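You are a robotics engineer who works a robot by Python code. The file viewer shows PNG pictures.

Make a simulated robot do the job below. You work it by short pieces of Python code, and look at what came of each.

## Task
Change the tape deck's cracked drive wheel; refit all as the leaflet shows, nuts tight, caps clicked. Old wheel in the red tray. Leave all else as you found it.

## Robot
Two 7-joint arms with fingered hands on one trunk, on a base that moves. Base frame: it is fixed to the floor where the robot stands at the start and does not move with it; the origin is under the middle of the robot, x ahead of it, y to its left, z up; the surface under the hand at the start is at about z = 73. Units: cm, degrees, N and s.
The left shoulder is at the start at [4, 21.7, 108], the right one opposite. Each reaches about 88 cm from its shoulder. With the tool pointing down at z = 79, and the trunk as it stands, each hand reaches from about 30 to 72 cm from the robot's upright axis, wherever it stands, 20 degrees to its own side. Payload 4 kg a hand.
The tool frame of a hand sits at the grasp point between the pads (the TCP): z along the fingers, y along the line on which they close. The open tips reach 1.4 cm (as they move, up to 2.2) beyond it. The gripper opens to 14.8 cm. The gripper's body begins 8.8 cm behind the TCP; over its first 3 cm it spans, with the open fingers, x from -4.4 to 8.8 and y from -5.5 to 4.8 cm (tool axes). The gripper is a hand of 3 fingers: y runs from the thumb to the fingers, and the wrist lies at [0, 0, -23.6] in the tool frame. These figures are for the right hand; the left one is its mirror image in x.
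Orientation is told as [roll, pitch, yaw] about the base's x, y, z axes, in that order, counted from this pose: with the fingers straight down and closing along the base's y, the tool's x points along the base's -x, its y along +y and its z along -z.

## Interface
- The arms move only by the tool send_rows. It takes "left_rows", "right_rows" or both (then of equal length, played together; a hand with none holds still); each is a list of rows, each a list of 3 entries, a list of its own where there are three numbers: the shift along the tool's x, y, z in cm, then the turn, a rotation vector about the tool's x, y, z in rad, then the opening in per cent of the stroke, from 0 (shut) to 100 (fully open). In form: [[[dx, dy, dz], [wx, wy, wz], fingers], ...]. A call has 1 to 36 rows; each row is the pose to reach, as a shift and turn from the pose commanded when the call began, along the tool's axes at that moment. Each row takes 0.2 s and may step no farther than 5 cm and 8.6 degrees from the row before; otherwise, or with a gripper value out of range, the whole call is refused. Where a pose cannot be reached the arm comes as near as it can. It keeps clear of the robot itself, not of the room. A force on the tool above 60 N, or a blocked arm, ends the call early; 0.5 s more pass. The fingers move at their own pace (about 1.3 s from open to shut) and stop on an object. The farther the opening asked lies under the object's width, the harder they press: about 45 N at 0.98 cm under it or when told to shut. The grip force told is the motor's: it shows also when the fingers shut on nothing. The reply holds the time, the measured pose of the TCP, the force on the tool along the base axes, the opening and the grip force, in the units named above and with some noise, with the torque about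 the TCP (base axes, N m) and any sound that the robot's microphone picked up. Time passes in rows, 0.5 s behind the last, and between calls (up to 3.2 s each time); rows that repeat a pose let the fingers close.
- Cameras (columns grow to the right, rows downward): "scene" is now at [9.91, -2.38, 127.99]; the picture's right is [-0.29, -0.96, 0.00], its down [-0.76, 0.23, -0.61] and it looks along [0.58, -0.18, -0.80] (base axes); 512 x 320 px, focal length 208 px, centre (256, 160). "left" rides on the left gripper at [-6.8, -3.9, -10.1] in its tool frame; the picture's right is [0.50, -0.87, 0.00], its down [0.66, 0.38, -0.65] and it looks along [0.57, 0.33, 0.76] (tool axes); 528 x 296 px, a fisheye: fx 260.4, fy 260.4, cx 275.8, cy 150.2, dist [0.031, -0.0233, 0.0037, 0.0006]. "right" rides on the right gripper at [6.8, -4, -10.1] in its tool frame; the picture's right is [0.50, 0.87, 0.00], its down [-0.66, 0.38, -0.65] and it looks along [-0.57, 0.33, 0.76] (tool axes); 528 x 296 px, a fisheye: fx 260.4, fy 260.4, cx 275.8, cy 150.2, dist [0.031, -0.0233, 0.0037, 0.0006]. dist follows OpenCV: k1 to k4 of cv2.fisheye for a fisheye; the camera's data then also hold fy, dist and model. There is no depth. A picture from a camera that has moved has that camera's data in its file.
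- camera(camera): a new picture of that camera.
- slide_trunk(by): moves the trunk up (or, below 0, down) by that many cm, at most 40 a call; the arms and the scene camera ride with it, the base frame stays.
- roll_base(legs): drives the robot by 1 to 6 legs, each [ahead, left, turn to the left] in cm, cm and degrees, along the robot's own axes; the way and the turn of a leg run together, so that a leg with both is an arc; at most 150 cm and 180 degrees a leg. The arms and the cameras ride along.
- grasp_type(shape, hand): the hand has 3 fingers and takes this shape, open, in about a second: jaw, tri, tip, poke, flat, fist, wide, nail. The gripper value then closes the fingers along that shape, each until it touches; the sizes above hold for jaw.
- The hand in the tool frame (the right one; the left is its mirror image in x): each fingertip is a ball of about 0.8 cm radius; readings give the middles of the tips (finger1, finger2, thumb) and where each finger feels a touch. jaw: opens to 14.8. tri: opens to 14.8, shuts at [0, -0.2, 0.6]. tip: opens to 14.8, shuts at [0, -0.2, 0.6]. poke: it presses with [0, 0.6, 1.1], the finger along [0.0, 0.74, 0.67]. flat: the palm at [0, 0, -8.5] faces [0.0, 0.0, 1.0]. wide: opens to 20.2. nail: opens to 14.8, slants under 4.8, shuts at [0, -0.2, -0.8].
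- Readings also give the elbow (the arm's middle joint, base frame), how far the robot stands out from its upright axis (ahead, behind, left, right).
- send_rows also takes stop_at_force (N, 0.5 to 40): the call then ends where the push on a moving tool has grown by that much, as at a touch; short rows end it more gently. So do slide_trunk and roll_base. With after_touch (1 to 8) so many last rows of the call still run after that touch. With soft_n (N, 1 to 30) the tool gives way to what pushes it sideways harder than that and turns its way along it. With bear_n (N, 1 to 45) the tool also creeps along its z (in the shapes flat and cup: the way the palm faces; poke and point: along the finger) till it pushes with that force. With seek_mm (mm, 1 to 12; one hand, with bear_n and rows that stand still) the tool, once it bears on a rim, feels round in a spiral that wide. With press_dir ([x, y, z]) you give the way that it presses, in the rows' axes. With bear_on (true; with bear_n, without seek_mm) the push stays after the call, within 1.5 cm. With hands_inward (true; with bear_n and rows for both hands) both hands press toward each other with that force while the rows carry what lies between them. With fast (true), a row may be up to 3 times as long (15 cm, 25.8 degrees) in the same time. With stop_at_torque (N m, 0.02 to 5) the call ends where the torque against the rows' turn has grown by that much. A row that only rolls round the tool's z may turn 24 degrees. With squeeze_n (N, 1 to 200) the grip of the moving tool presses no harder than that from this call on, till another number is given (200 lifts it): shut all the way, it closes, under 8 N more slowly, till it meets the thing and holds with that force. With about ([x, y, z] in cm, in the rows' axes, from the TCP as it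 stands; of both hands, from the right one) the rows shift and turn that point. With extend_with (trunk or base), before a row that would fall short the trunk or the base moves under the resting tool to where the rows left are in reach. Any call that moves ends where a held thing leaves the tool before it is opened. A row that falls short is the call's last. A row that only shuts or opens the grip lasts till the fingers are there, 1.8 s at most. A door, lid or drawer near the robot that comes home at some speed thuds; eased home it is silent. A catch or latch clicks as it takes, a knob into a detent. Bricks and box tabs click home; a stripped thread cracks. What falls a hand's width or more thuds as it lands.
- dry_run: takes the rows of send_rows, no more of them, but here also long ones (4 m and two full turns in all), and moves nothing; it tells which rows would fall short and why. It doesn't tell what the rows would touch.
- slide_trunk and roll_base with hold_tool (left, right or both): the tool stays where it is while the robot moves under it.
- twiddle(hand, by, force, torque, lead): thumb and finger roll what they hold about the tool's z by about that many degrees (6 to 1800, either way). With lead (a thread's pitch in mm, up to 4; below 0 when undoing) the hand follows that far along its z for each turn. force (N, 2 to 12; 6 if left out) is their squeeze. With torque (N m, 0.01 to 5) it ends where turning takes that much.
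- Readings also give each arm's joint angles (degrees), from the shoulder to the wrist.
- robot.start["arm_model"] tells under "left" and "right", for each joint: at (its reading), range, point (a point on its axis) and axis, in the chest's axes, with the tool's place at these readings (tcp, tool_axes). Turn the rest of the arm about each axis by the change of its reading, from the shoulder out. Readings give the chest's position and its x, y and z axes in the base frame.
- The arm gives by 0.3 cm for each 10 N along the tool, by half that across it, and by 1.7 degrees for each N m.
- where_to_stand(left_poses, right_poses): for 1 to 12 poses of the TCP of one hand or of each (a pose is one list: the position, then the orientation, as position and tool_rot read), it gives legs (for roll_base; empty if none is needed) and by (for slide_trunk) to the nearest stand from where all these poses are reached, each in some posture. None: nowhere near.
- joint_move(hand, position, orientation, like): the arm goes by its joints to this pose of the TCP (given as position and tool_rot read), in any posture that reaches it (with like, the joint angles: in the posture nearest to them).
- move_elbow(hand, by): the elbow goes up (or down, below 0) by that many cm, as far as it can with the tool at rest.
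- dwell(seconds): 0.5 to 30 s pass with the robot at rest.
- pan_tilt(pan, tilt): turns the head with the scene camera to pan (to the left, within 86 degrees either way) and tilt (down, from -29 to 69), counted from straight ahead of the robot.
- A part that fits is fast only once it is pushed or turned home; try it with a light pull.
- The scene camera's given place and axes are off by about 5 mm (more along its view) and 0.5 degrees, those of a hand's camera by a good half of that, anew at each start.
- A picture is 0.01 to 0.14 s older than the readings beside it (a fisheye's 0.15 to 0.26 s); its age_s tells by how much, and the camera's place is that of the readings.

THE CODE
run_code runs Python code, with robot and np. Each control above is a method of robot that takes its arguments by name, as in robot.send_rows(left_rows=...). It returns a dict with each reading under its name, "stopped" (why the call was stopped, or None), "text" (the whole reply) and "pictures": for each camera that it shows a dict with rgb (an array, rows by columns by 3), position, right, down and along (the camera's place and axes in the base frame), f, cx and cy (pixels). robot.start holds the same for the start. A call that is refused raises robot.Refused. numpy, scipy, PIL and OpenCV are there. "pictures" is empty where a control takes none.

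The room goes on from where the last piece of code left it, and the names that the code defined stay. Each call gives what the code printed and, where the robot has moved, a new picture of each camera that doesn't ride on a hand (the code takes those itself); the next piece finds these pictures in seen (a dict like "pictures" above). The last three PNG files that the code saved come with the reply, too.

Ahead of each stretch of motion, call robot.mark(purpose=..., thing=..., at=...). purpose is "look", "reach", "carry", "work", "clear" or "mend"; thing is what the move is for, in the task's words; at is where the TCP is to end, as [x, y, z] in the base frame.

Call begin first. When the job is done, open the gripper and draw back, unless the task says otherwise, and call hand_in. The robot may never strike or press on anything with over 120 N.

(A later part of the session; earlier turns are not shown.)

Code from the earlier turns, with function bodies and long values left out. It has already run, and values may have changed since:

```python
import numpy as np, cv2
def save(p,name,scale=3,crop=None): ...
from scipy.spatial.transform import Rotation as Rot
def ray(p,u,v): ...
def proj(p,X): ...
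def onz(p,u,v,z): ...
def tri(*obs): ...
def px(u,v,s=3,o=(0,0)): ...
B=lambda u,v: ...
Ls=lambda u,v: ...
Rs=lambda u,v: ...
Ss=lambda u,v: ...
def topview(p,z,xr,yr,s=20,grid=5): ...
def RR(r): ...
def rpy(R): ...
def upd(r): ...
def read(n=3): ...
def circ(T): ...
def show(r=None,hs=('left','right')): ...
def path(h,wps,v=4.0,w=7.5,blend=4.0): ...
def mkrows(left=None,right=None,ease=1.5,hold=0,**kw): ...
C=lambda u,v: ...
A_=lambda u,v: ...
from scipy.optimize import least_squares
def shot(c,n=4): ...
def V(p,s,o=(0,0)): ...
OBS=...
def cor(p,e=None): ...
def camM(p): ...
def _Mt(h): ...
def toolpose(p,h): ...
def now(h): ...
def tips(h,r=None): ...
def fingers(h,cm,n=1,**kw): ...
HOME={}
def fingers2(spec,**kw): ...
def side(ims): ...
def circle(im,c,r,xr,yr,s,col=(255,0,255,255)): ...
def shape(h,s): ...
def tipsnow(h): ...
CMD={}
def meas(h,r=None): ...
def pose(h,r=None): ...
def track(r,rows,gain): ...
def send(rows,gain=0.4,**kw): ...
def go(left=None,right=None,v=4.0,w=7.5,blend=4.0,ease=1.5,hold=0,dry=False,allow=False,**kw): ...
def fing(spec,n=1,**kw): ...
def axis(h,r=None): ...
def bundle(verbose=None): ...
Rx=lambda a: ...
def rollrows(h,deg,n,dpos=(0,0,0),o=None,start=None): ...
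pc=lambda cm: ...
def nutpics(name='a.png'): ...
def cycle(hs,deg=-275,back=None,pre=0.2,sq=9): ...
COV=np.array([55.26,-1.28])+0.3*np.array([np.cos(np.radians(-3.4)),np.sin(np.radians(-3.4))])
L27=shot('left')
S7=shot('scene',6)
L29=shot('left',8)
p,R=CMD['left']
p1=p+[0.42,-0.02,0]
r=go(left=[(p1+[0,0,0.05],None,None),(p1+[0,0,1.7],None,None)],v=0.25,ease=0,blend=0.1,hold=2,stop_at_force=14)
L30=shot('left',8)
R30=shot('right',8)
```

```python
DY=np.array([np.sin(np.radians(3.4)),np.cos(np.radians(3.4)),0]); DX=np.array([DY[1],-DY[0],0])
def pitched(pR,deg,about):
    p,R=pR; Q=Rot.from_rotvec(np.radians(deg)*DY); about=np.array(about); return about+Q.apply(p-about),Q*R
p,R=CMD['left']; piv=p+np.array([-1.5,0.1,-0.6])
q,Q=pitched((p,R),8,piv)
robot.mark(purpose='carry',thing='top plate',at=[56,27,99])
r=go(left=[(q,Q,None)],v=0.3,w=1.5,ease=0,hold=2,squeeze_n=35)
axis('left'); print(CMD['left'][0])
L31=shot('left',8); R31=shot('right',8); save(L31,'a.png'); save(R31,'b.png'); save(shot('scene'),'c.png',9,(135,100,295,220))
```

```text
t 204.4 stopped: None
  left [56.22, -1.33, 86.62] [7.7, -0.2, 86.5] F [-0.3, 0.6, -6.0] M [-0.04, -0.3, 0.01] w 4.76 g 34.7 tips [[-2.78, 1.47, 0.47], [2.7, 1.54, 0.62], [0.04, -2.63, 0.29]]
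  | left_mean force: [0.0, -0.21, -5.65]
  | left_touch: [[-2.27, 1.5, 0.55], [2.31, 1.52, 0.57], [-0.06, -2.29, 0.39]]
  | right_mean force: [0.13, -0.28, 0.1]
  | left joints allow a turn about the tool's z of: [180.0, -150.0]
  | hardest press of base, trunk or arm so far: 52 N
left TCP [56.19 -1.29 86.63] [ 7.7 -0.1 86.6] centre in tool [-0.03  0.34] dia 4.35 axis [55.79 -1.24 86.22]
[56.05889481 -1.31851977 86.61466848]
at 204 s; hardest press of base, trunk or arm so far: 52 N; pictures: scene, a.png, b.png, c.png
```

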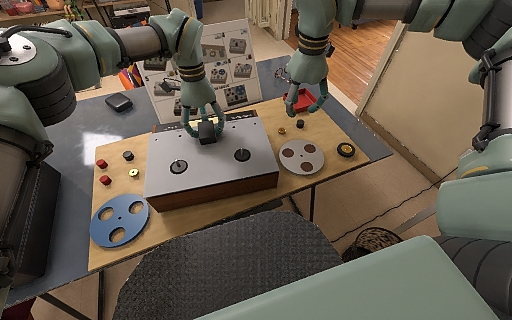

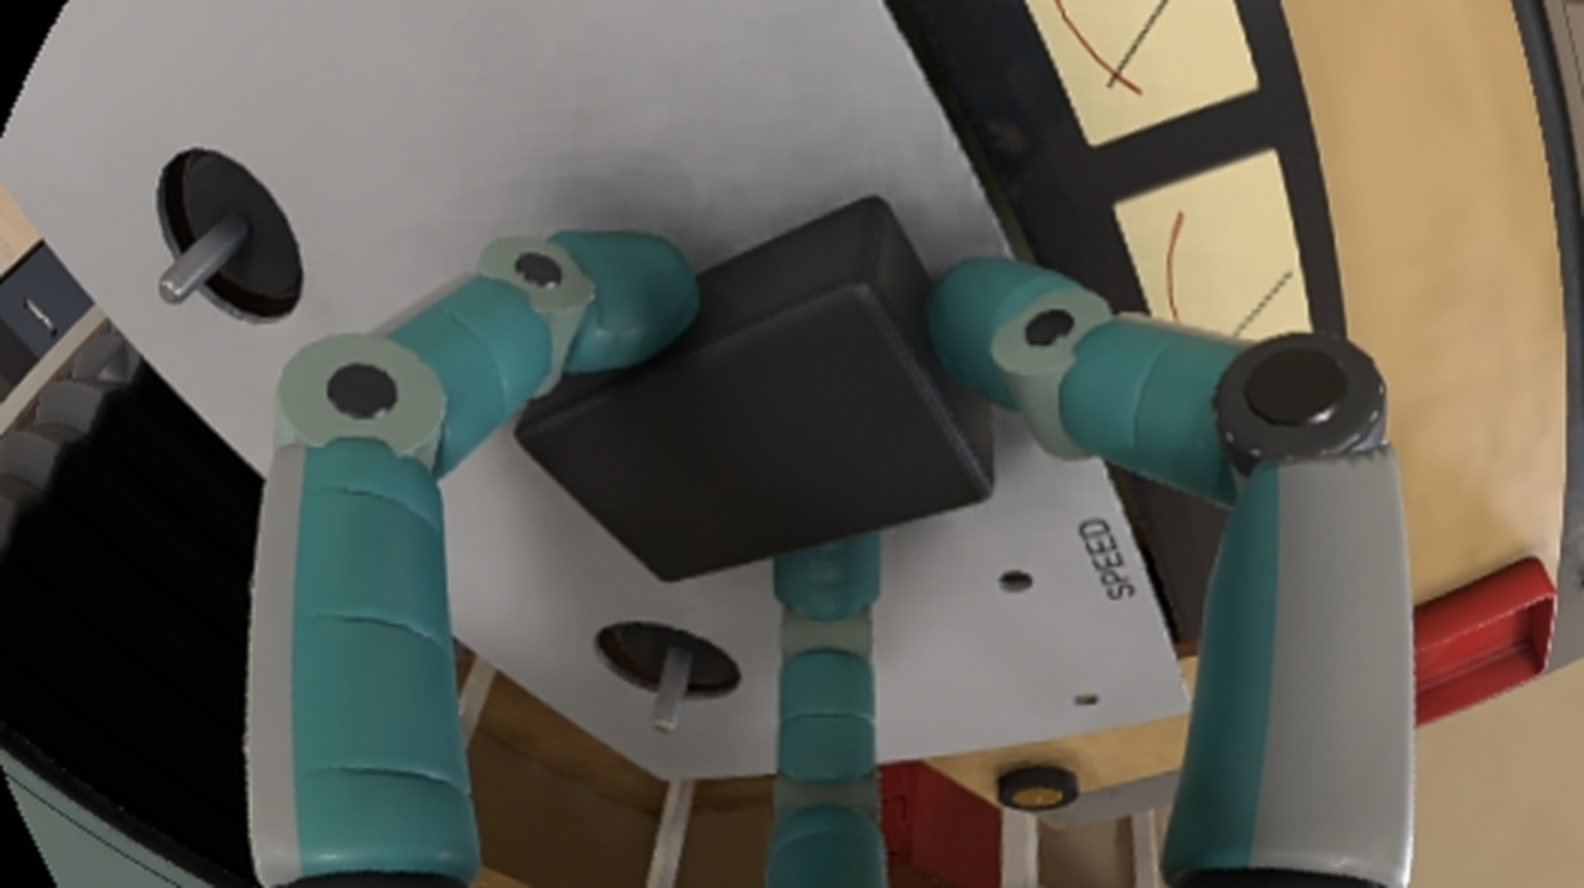

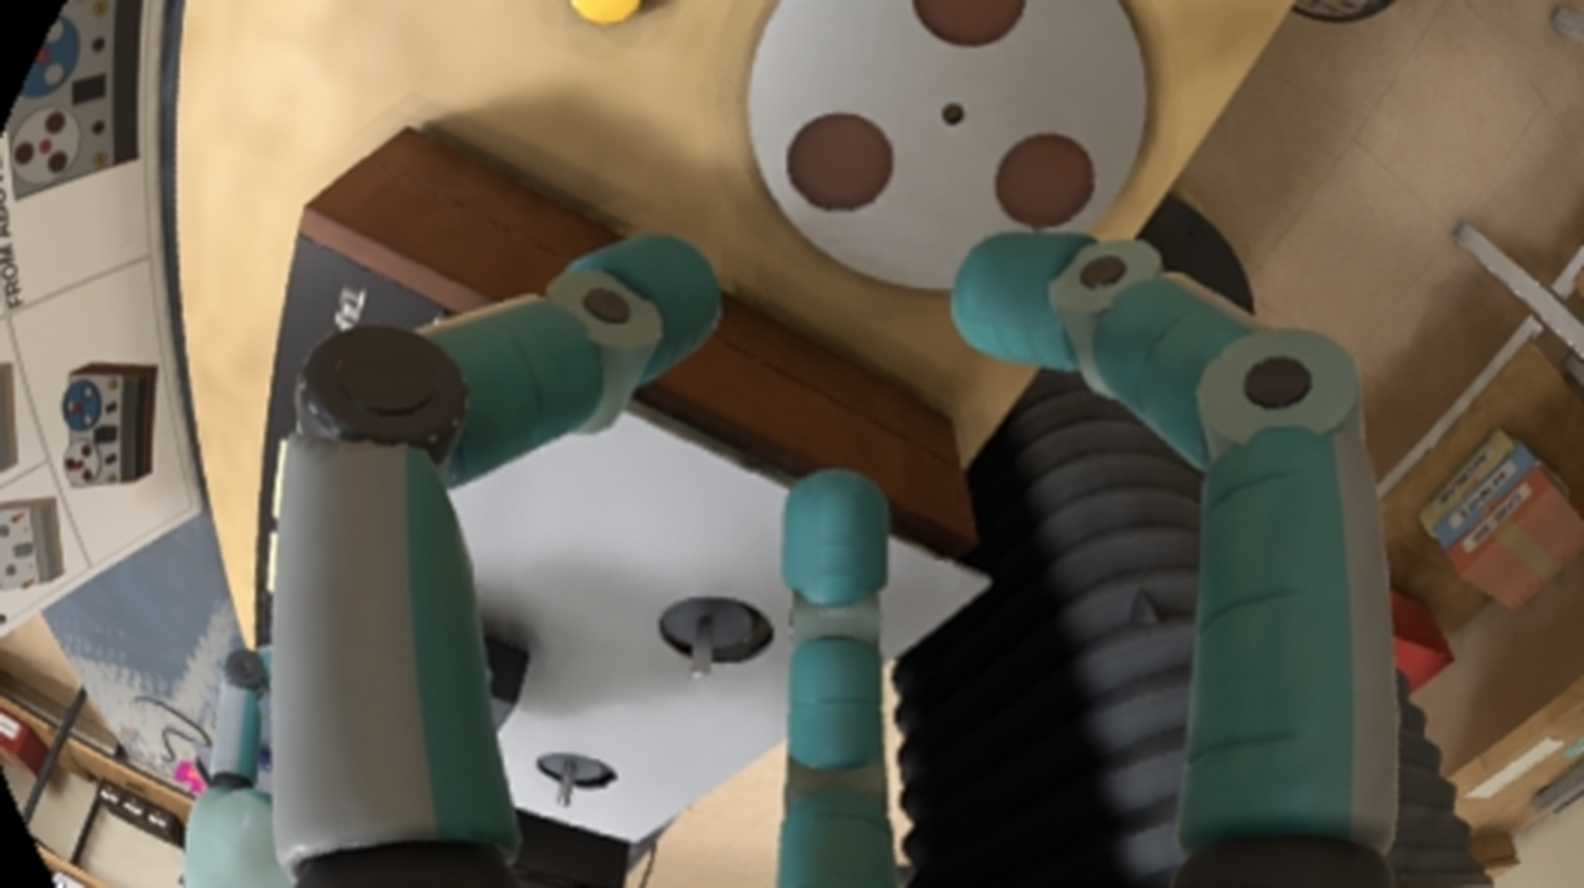

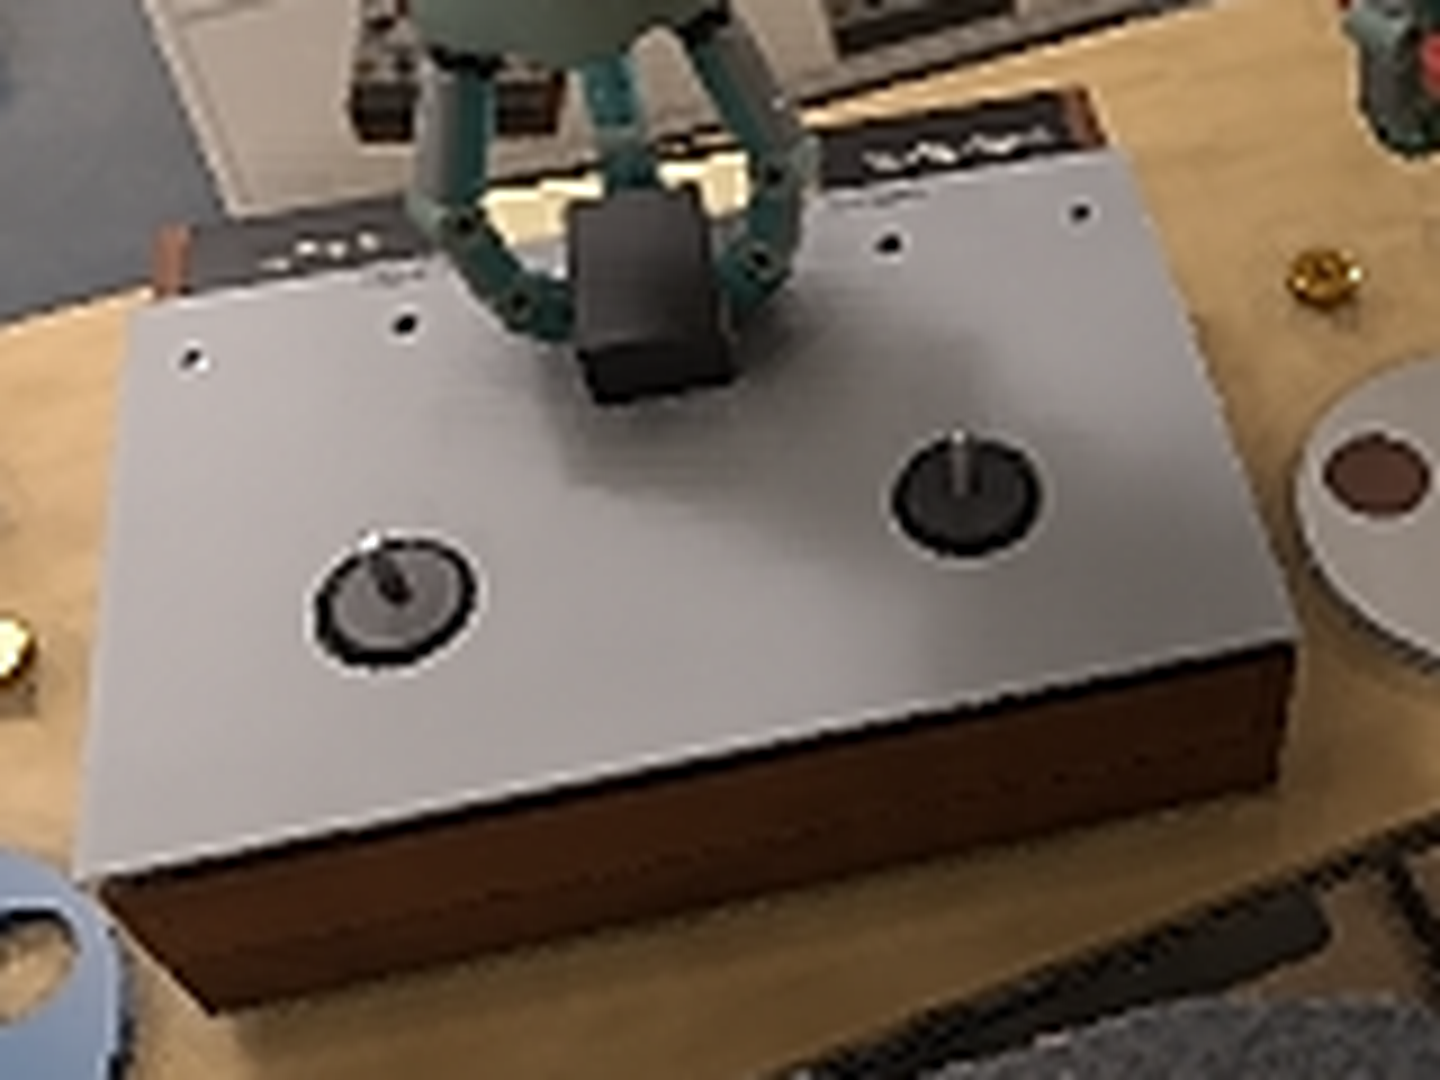

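```python
p,R=CMD['left']; HOME['plate_up']=(p.copy(),R)
robot.mark(purpose='carry',thing='top plate',at=[55,27.5,98])
r=go(left=[(p+[0,0,7],None,None,1.2),([55,27.5,98],None,None)],v=2.5,blend=2.5,ease=2.5)
axis('left'); print(r['left_elbow'])
L32=shot('left',8); R32=shot('right',8); S9=shot('scene',8); save(L32,'a.png'); save(R32,'b.png'); save(S9,'c.png',9,(135,100,295,220))
```

```text
t 209.6 stopped: None
  left [54.91, 27.62, 98.24] [8.2, -0.4, 86.6] F [-0.2, 0.5, -5.7] M [-0.02, -0.32, -0.03] w 4.58 g 35.0 tips [[-2.78, 1.47, 0.47], [2.67, 1.49, 0.49], [0.02, -2.59, 0.43]]
  | left_touch: [[-2.37, 1.54, 0.5], [2.28, 1.45, 0.51], [-0.09, -2.07, 0.51]]
  | left joints allow a turn about the tool's z of: [160.0, -180.0]
  | hardest press of base, trunk or arm so far: 52 N
left TCP [54.9  27.6  98.13] [ 8.2 -0.3 86.7] centre in tool [-0.05  0.36] dia 4.29 axis [54.48 27.67 97.72]
[32.25, 39.32, 122.81]
at 210 s; hardest press of base, trunk or arm so far: 52 N; pictures: scene, a.png, b.png, c.png
```

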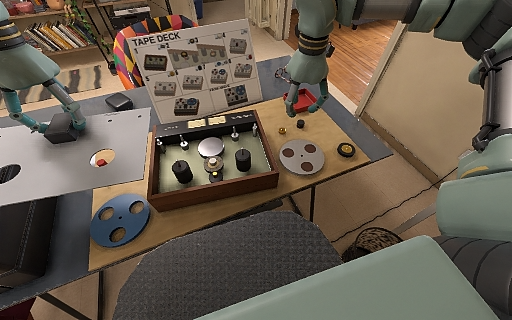

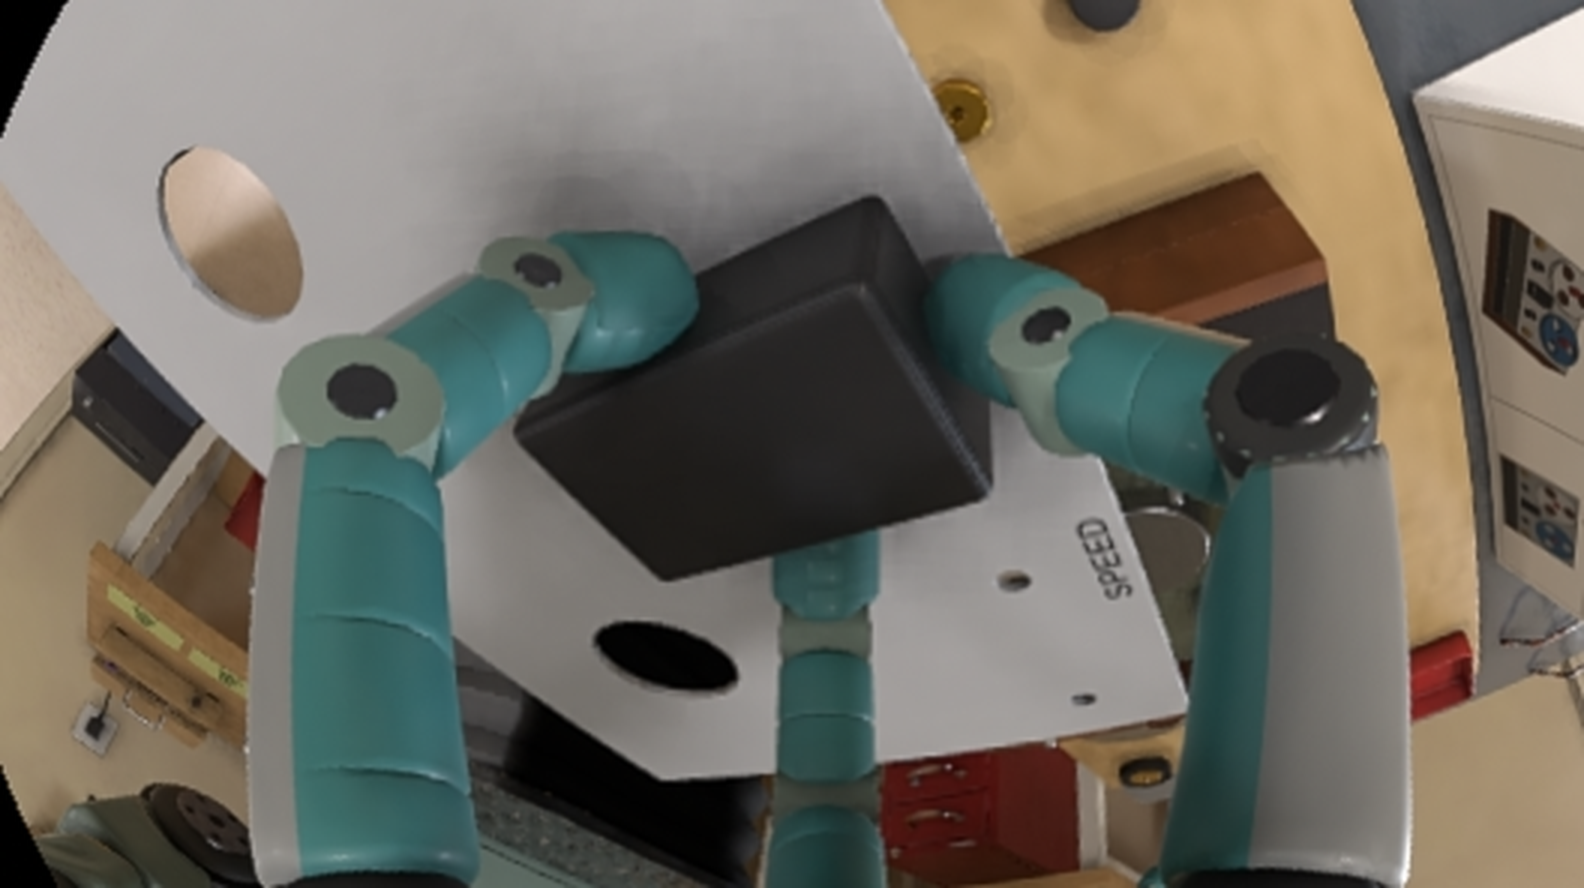

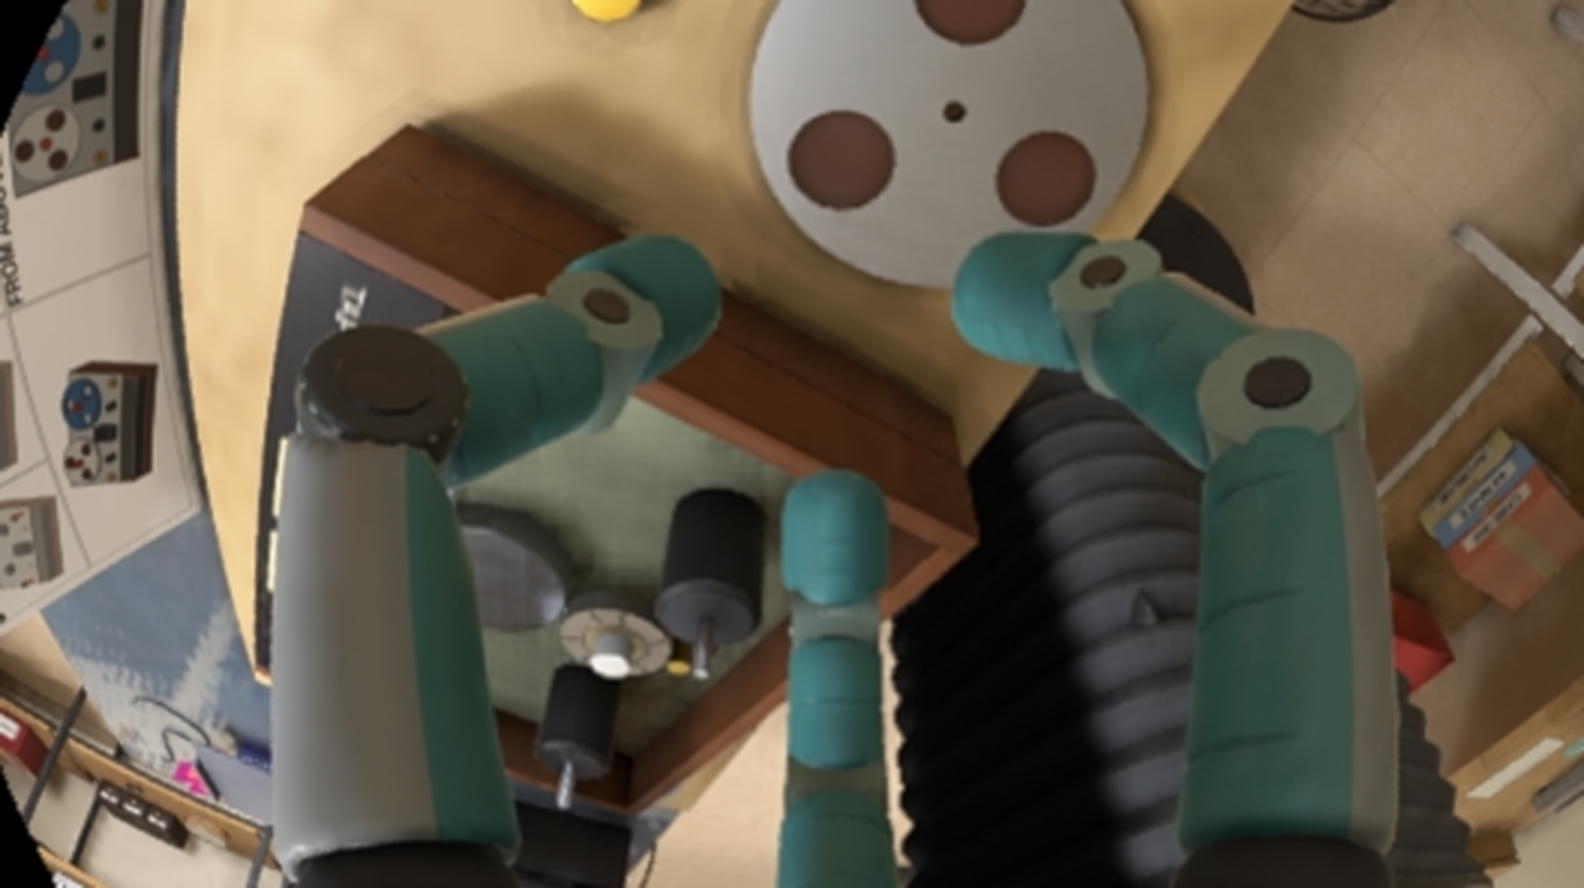

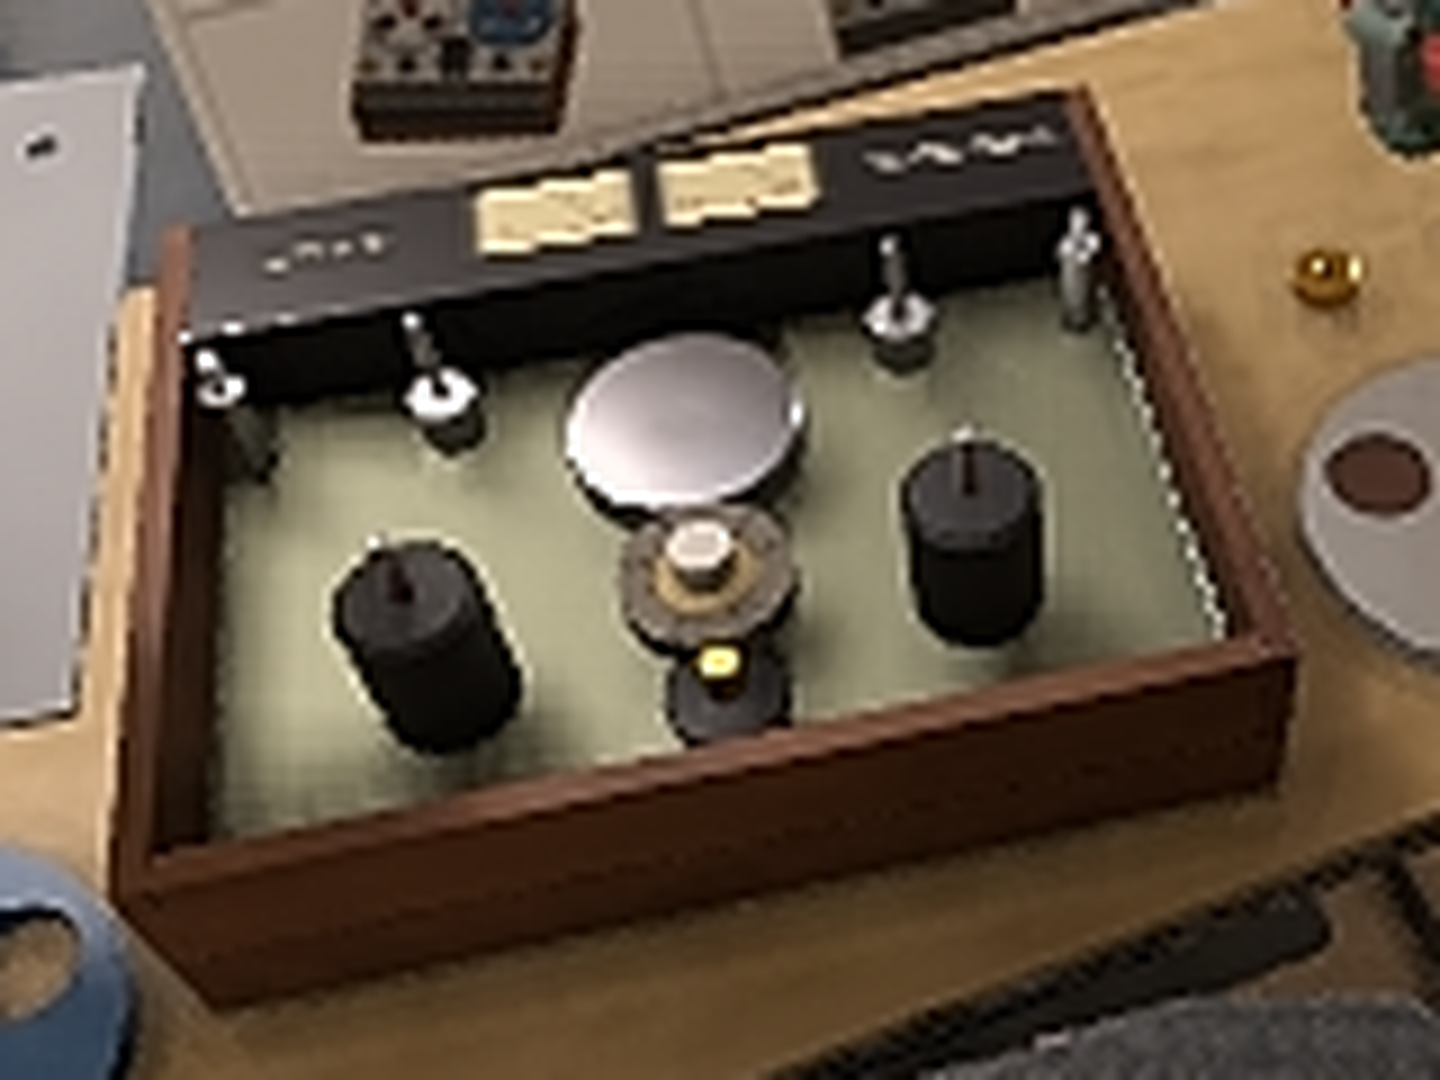

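```python
save(R32,'a.png',12,(150,155,270,275)); save(S9,'b.png',20,(190,130,240,190))
```

```text
at 210 s; hardest press of base, trunk or arm so far: 52 N; pictures: a.png, b.png
```

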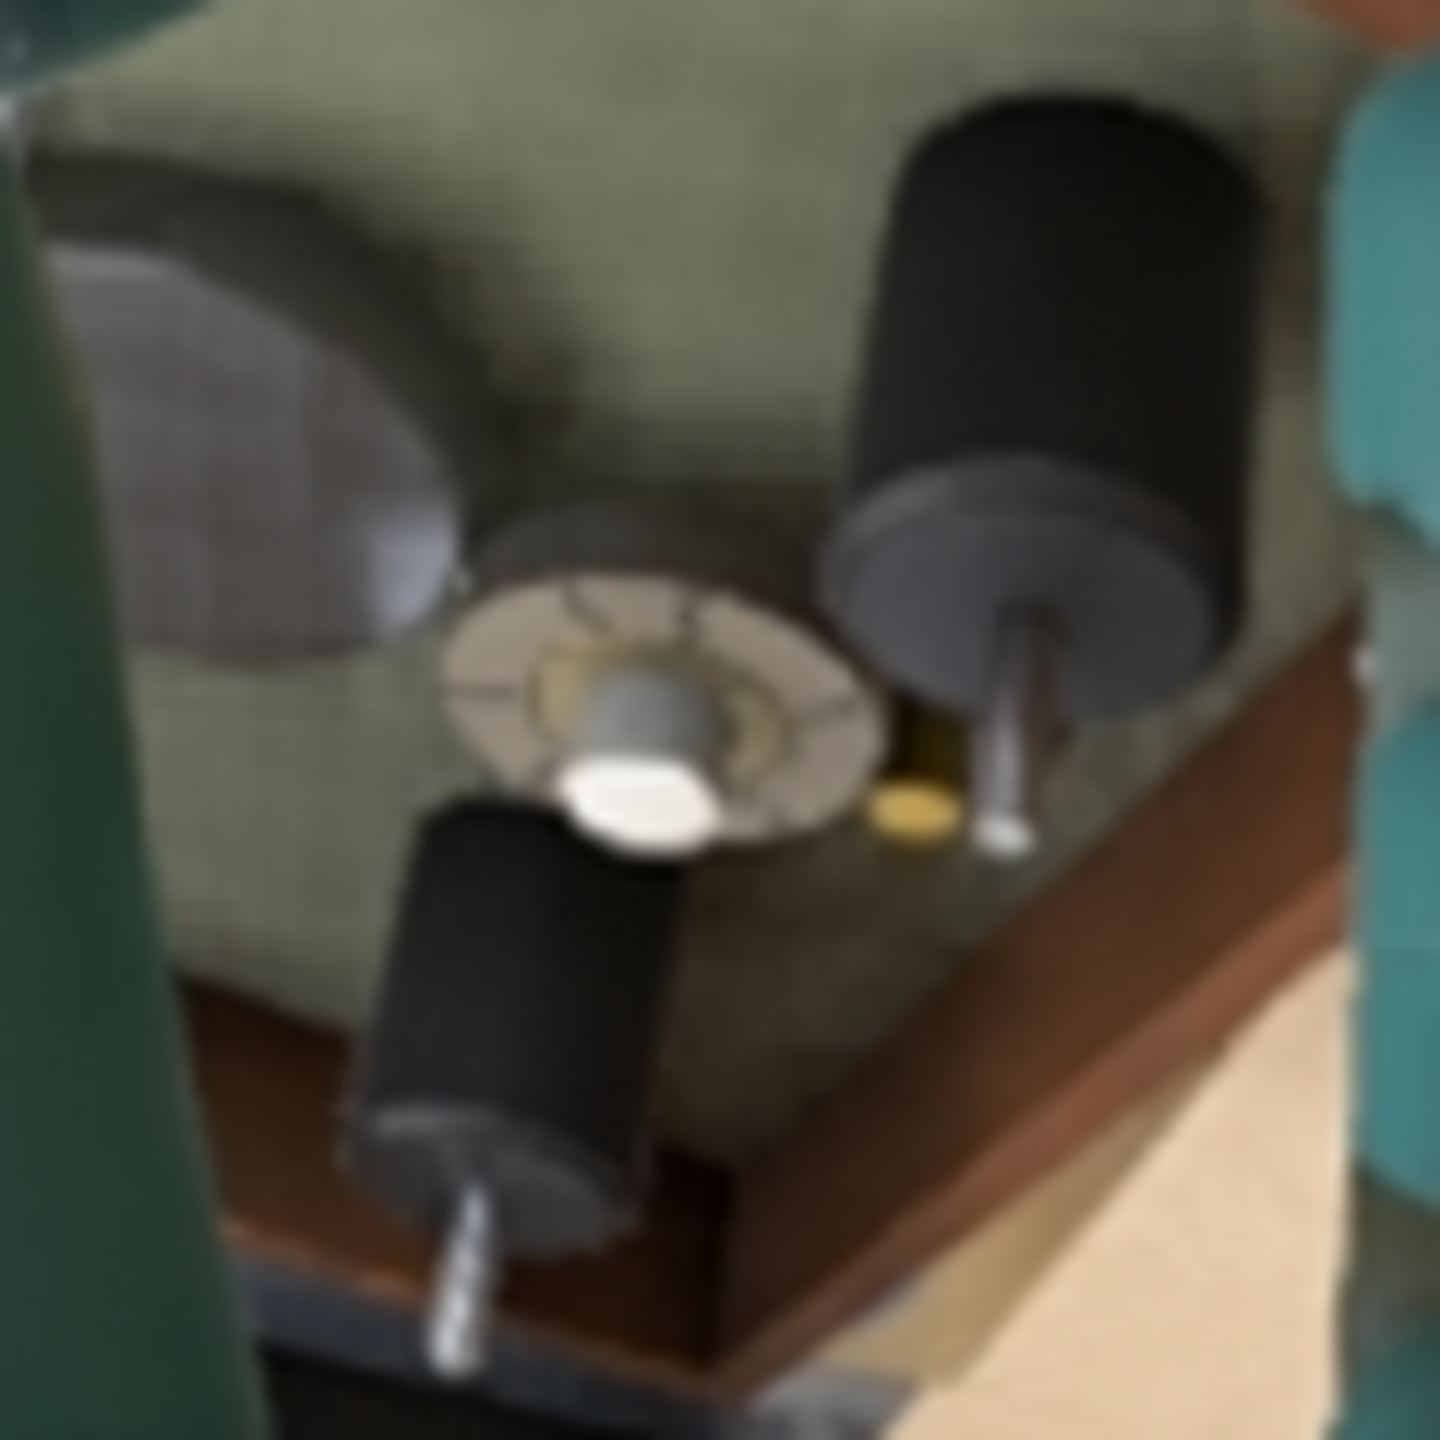

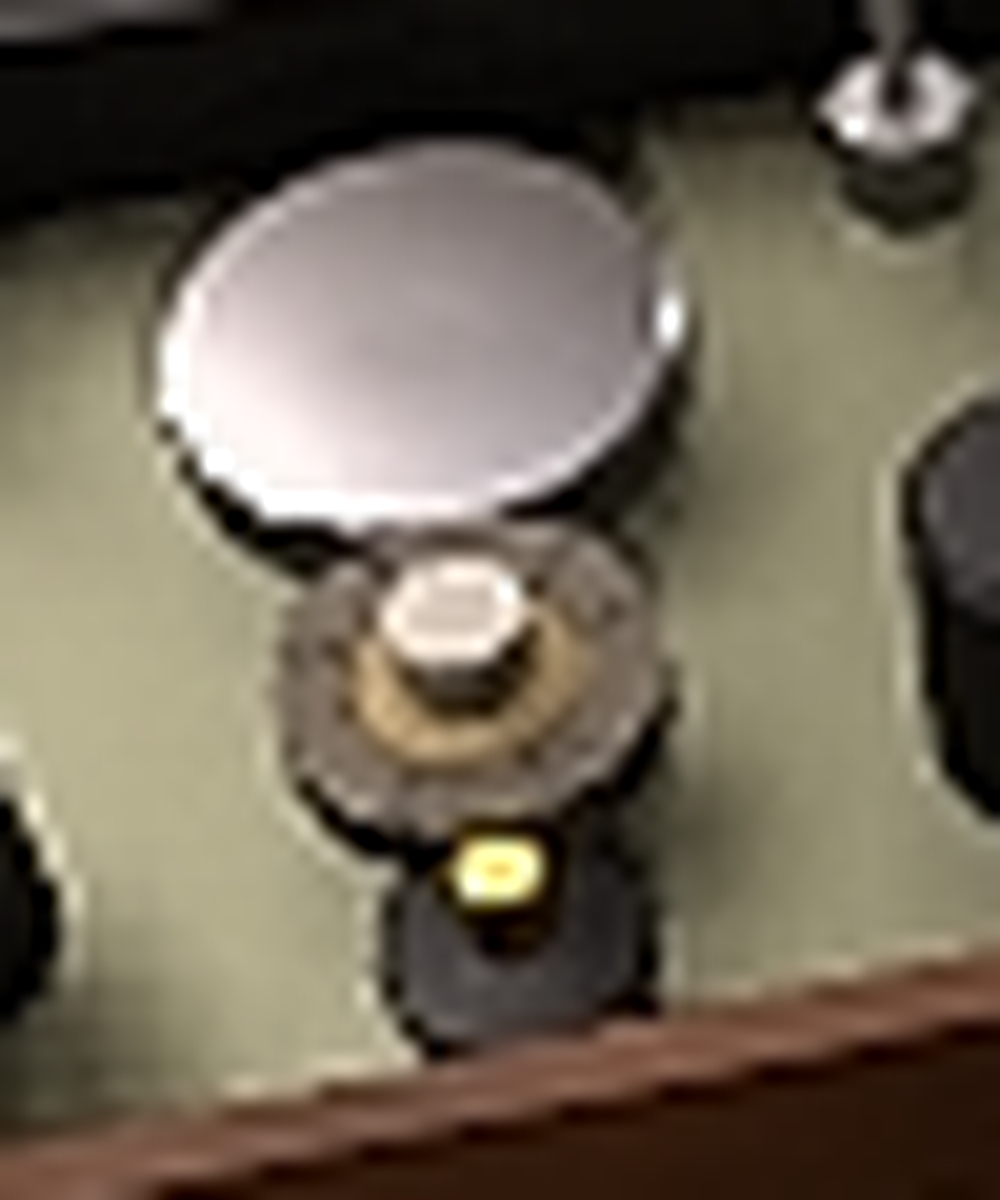

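```python
r32=V(R32,12,(150,155)); s9=V(S9,20,(190,130)); s9b=V(S9,9,(135,100))
OBS['wcap']=[r32(640,805),s9(455,608)]; OBS['oldw']=[r32(662,708),s9(472,680)]; OBS['pulley']=[r32(914,808),s9(498,868)]
OBS['spinR']+=[r32(1004,835),s9b(965,433)]; OBS['spinL']+=[r32(456,1360),s9b(374,541)]
OBS['hubR']=[r32(1028,620),s9b(971,490)]
PT=bundle(['wcap','oldw','pulley','spinR','spinL','hubR'])
c9=cor(S9)
zf=PT['oldw'][2]
print('wheel edge',[onz(c9,*px(u,v,20,(190,130)),zf).round(2) for u,v in ((272,700),(668,660))])
print('cap edge',[onz(c9,*px(u,v,20,(190,130)),PT['wcap'][2]).round(2) for u,v in ((380,615),(530,600))])
for z in (78.5,79.3,80): print('fly',z,[onz(c9,*px(u,v,20,(190,130)),z).round(2) for u,v in ((158,380),(690,300),(430,140),(420,535))],onz(cor(R32),*px(458,540,12,(150,155)),z).round(2))
topview(c9,zf,(35,66),(-20,18),30).save('a.png')
```

```text
scene [ 0.08 -0.39 -1.15 -0.14 -0.13  0.43]
left [ 0.06 -0.02  0.35 -0.17 -0.13 -0.  ]
right [-0.27  0.1   0.26 -0.3   0.36  0.02]
wcap [47.12 -0.79 82.57] [0.0, 0.0]
oldw [47.06 -0.72 81.04] [0.1, 0.2]
pulley [43.56 -0.53 81.17] [0.1, 0.1]
spinR [45.35 -9.15 86.83] [1.0, 0.2, 0.8, 0.7, 0.2, 0.2, 0.6, 0.6, 0.1]
spinL [46.45  7.82 86.93] [0.3, 0.1, 0.3, 0.4, 0.4, 0.4, 0.5, 0.2]
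hubR [45.33 -9.12 84.3 ] [0.1, 0.2]
wheel edge [array([47.49,  2.06, 81.04]), array([46.48, -3.49, 81.04])]
cap edge [array([47.3 ,  0.25, 82.57]), array([46.92, -1.81, 82.57])]
fly 78.5 [array([56.33,  3.07, 78.5 ]), array([55.44, -5.38, 78.5 ]), array([60.24, -1.98, 78.5 ]), array([51.95, -0.38, 78.5 ])] [49.87  0.97 78.5 ]
fly 79.3 [array([55.6 ,  2.98, 79.3 ]), array([54.72, -5.33, 79.3 ]), array([59.44, -1.99, 79.3 ]), array([51.28, -0.41, 79.3 ])] [50.   -0.15 79.3 ]
fly 80 [array([54.95,  2.91, 80.  ]), array([54.08, -5.29, 80.  ]), array([58.74, -1.99, 80.  ]), array([50.7 , -0.44, 80.  ])] [50.11 -1.12 80.  ]
at 210 s; hardest press of base, trunk or arm so far: 52 N; pictures: a.png
```

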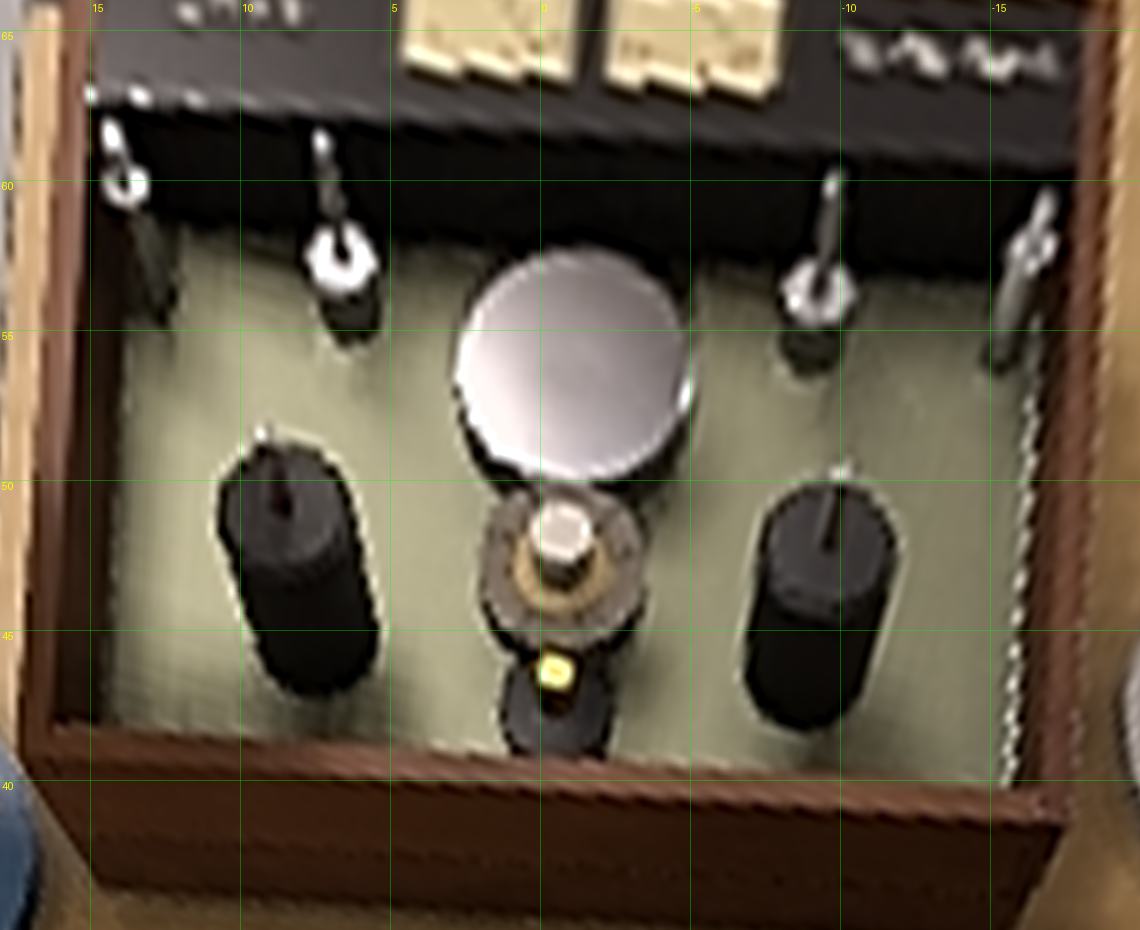

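```python
robot.mark(purpose='reach',thing='white cap on the drive wheel',at=[47.1,-0.77,82.65])
r=go(right=[([47.1,-0.77,92],12,3.4),([47.1,-0.77,86.3],6.6,3.4)],v=3.5,blend=3,ease=2,hold=1)
R33=shot('right',8); save(R33,'a.png'); save(R33,'b.png',8,(190,30,370,190)); print(meas('right')[0],r['right_elbow'])
```

```text
t 213.7 stopped: None
  right [47.06, -0.63, 86.27] [-0.2, 0.0, 7.1] F [0.2, 0.5, 0.2] M [0.03, -0.03, -0.04] w 3.28 g 0.0 tips [[2.22, 1.19, 0.51], [-2.27, 1.3, 0.56], [0.0, -2.52, 0.57]]
  | left_touch: [[-2.33, 1.58, 0.53], [2.38, 1.54, 0.54], [0.07, -2.07, 0.48]]
  | right joints allow a turn about the tool's z of: [70.0, -310.0]
  | hardest press of base, trunk or arm so far: 52 N
[47.02994467 -0.58856791 86.28885887] [39.9, -27.57, 111.27]
at 214 s; hardest press of base, trunk or arm so far: 52 N; pictures: scene, a.png, b.png
```

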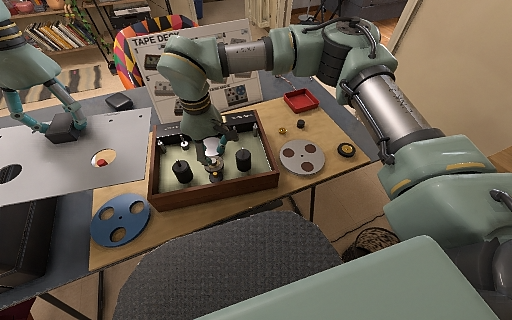

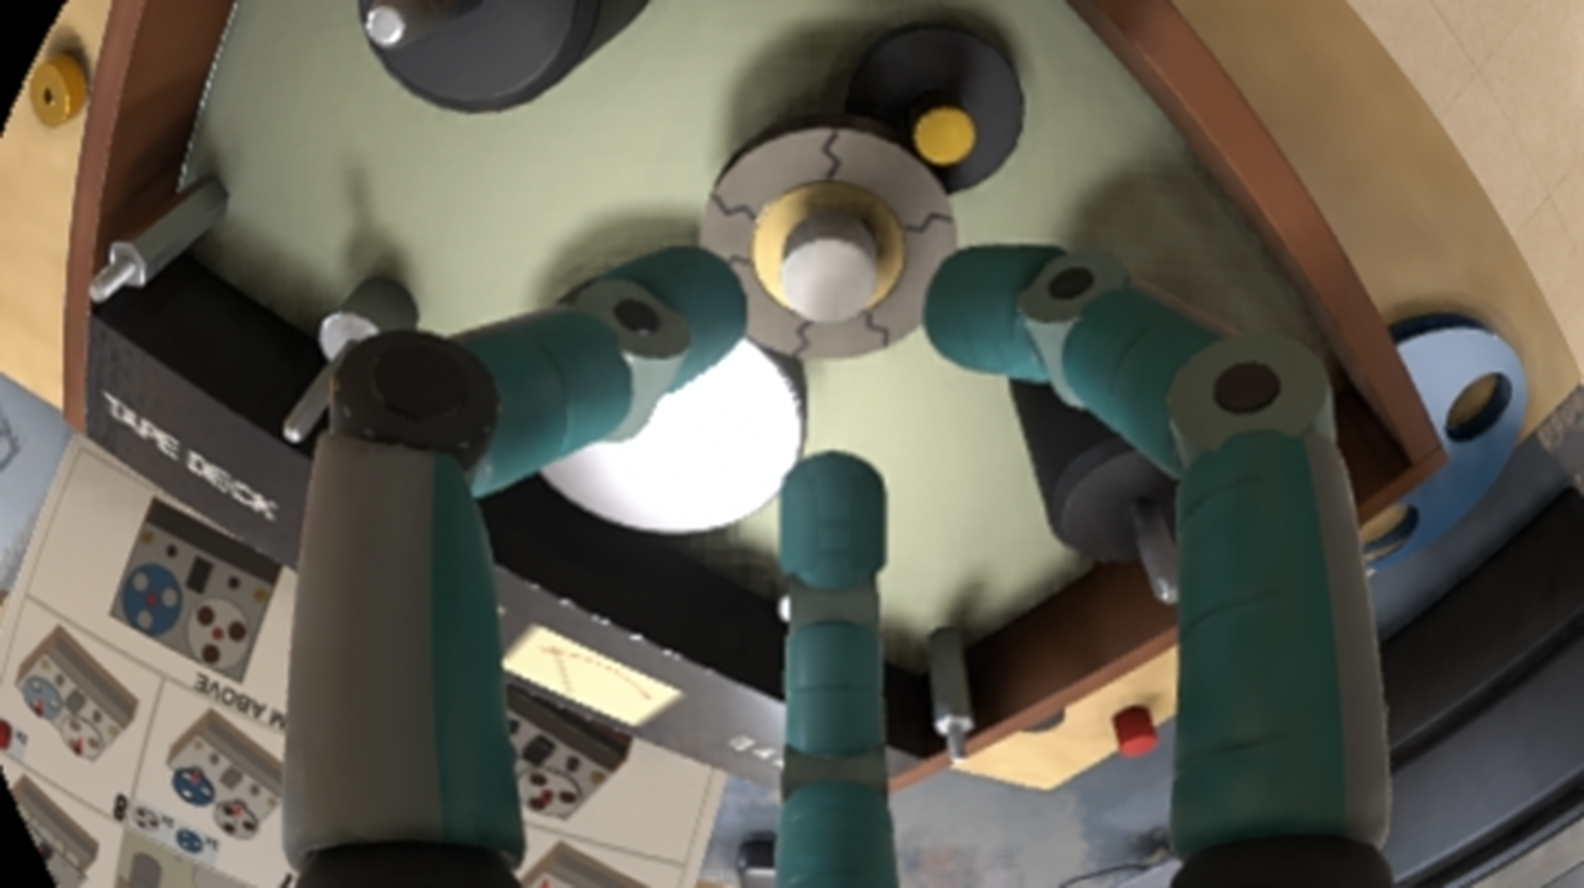

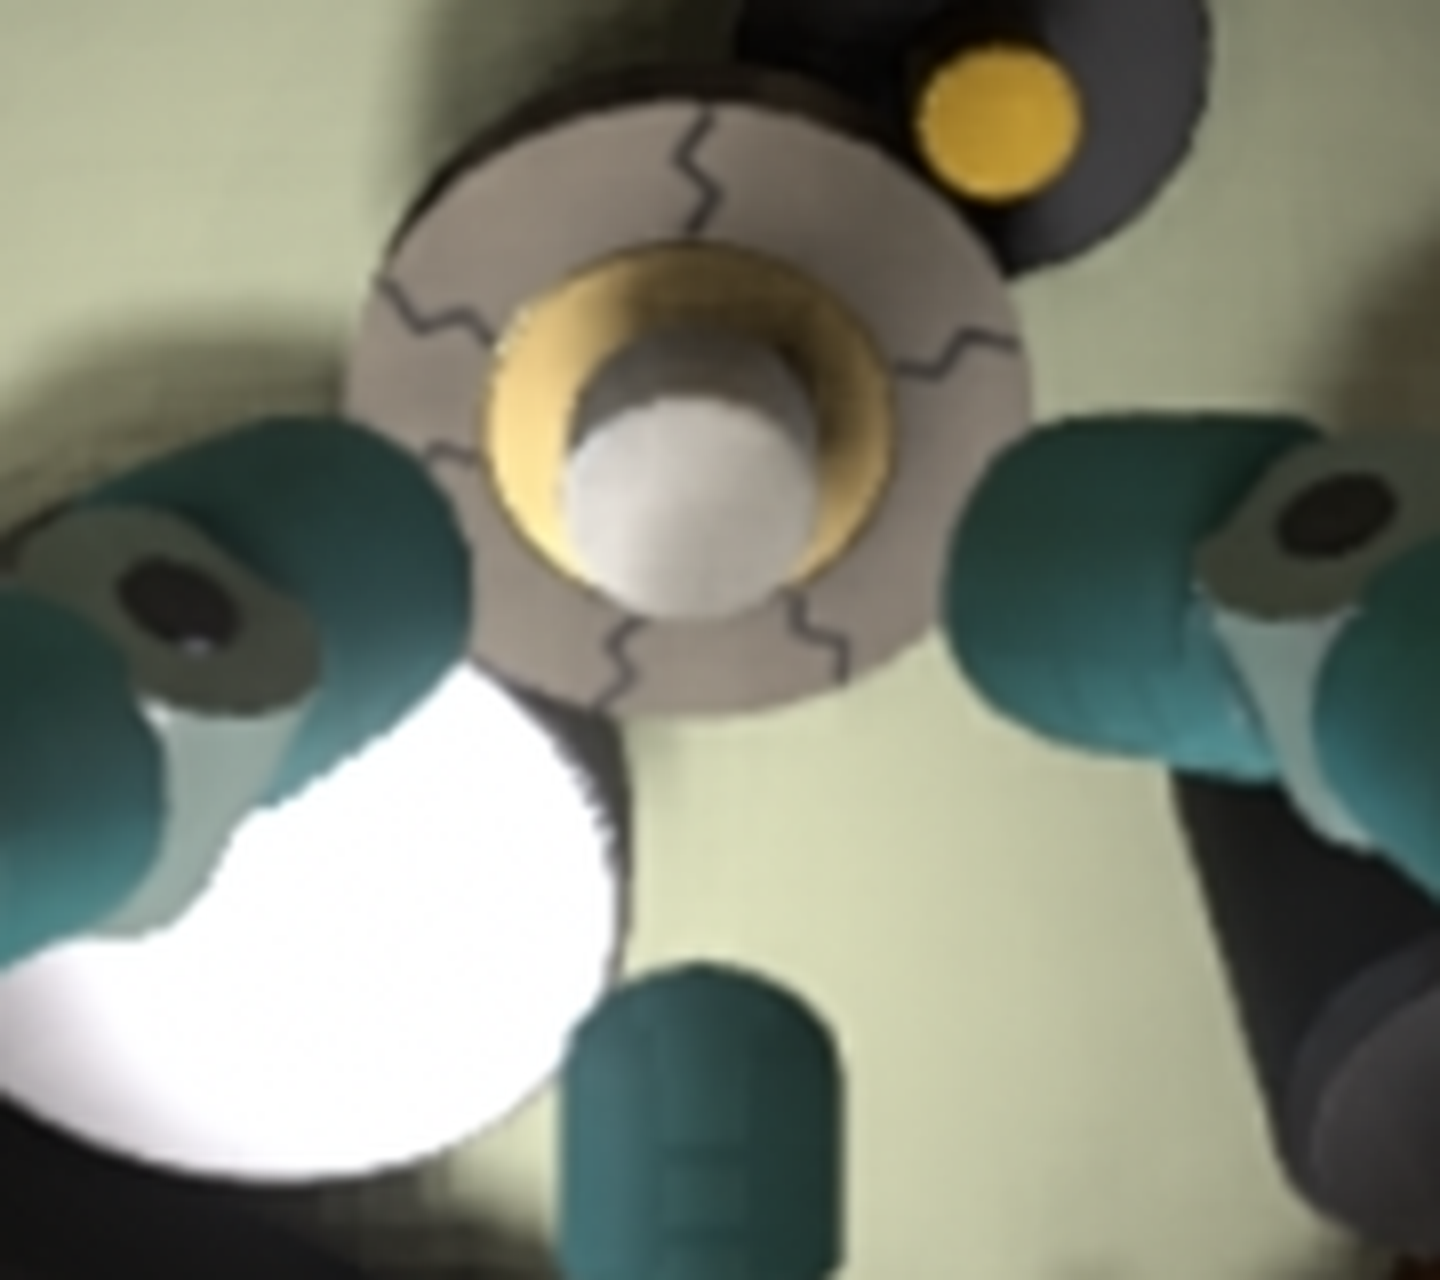

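```python
r33=V(R33,8,(190,30)); r33a=V(R33,3)
OBS['wcap'].append(r33(692,508)); OBS['oldw'].append(r33(689,424)); OBS['pulley'].append(r33(999,122)); OBS['spinR'].append(r33a(384,26)); OBS['spinL'].append(r33a(1166,596))
OBS['studR']=[r33a(99,293),V(L27,3)(1090,627),s9b(1080,213)]
PT=bundle(['wcap','oldw','pulley','spinR','spinL','studR'])
c33=cor(R33)
def fitcirc(obs,z0):
    def res(x):
        return [np.linalg.norm(onz(cor(p),u,v,x[2])[:2]-x[:2])-x[3] for p,u,v in obs]
    s=least_squares(res,z0); return s.x.round(2),np.round(s.fun,2)
print('fly',fitcirc([r33(618,930),r33(520,705),r33(590,790),r33(500,1115),r33(290,1184),r33(0,1095),s9(158,380),s9(690,300),s9(430,140),s9(260,500),s9(600,455),s9(250,215),r32(458,540),r32(250,665),r32(330,345),r32(100,245)],[54,-1,80.4,4]))
print('wheel',fitcirc([r33(700,97),r33(1032,390),r33(345,400),r33(690,718),r33(440,190),r33(930,185),r32(440,690),r32(887,730),r32(640,575),r32(740,842),s9(272,700),s9(668,660)],[47,-.7,81,2.8]))
print('pulley r',np.linalg.norm(onz(c33,*px(1082,122,8,(190,30)),81.17)-onz(c33,*px(917,122,8,(190,30)),81.17))/2)
print('cap r',np.linalg.norm(onz(c33,*px(820,508,8,(190,30)),82.55)-onz(c33,*px(565,508,8,(190,30)),82.55))/2)
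```

```text
scene [ 0.07 -0.39 -1.13 -0.17 -0.13  0.45]
left [ 0.07 -0.03  0.36 -0.14 -0.13  0.03]
right [-0.24  0.1   0.22 -0.28  0.27 -0.04]
wcap [47.03 -0.68 82.47] [0.4, 0.4, 0.2]
oldw [47.04 -0.69 81.  ] [0.2, 0.2, 0.0]
pulley [43.5  -0.44 81.11] [0.1, 0.3, 0.1]
spinR [45.34 -9.15 86.83] [1.0, 0.2, 0.8, 0.5, 0.2, 0.2, 0.5, 0.6, 0.1, 0.1]
spinL [46.48  7.81 86.93] [0.3, 0.2, 0.1, 0.4, 0.4, 0.3, 0.6, 0.5, 0.8]
studR [ 56.17 -15.92  84.06] [0.3, 0.3, 0.2]
fly (array([54.07, -1.23, 80.76,  3.95]), array([-0.  , -0.06,  0.01, -0.05,  0.04, -0.04,  0.13,  0.11,  0.01,
        0.01, -0.03, -0.1 , -0.02,  0.02, -0.06,  0.03]))
wheel (array([47.04, -0.75, 81.25,  2.83]), array([-0.02, -0.05, -0.06, -0.04, -0.02, -0.02,  0.04,  0.03,  0.08,
        0.09, -0.02, -0.01]))
pulley r 0.6259311790675708
cap r 0.9568100970807213
at 214 s; hardest press of base, trunk or arm so far: 52 N; pictures: none, as the robot has not moved
```

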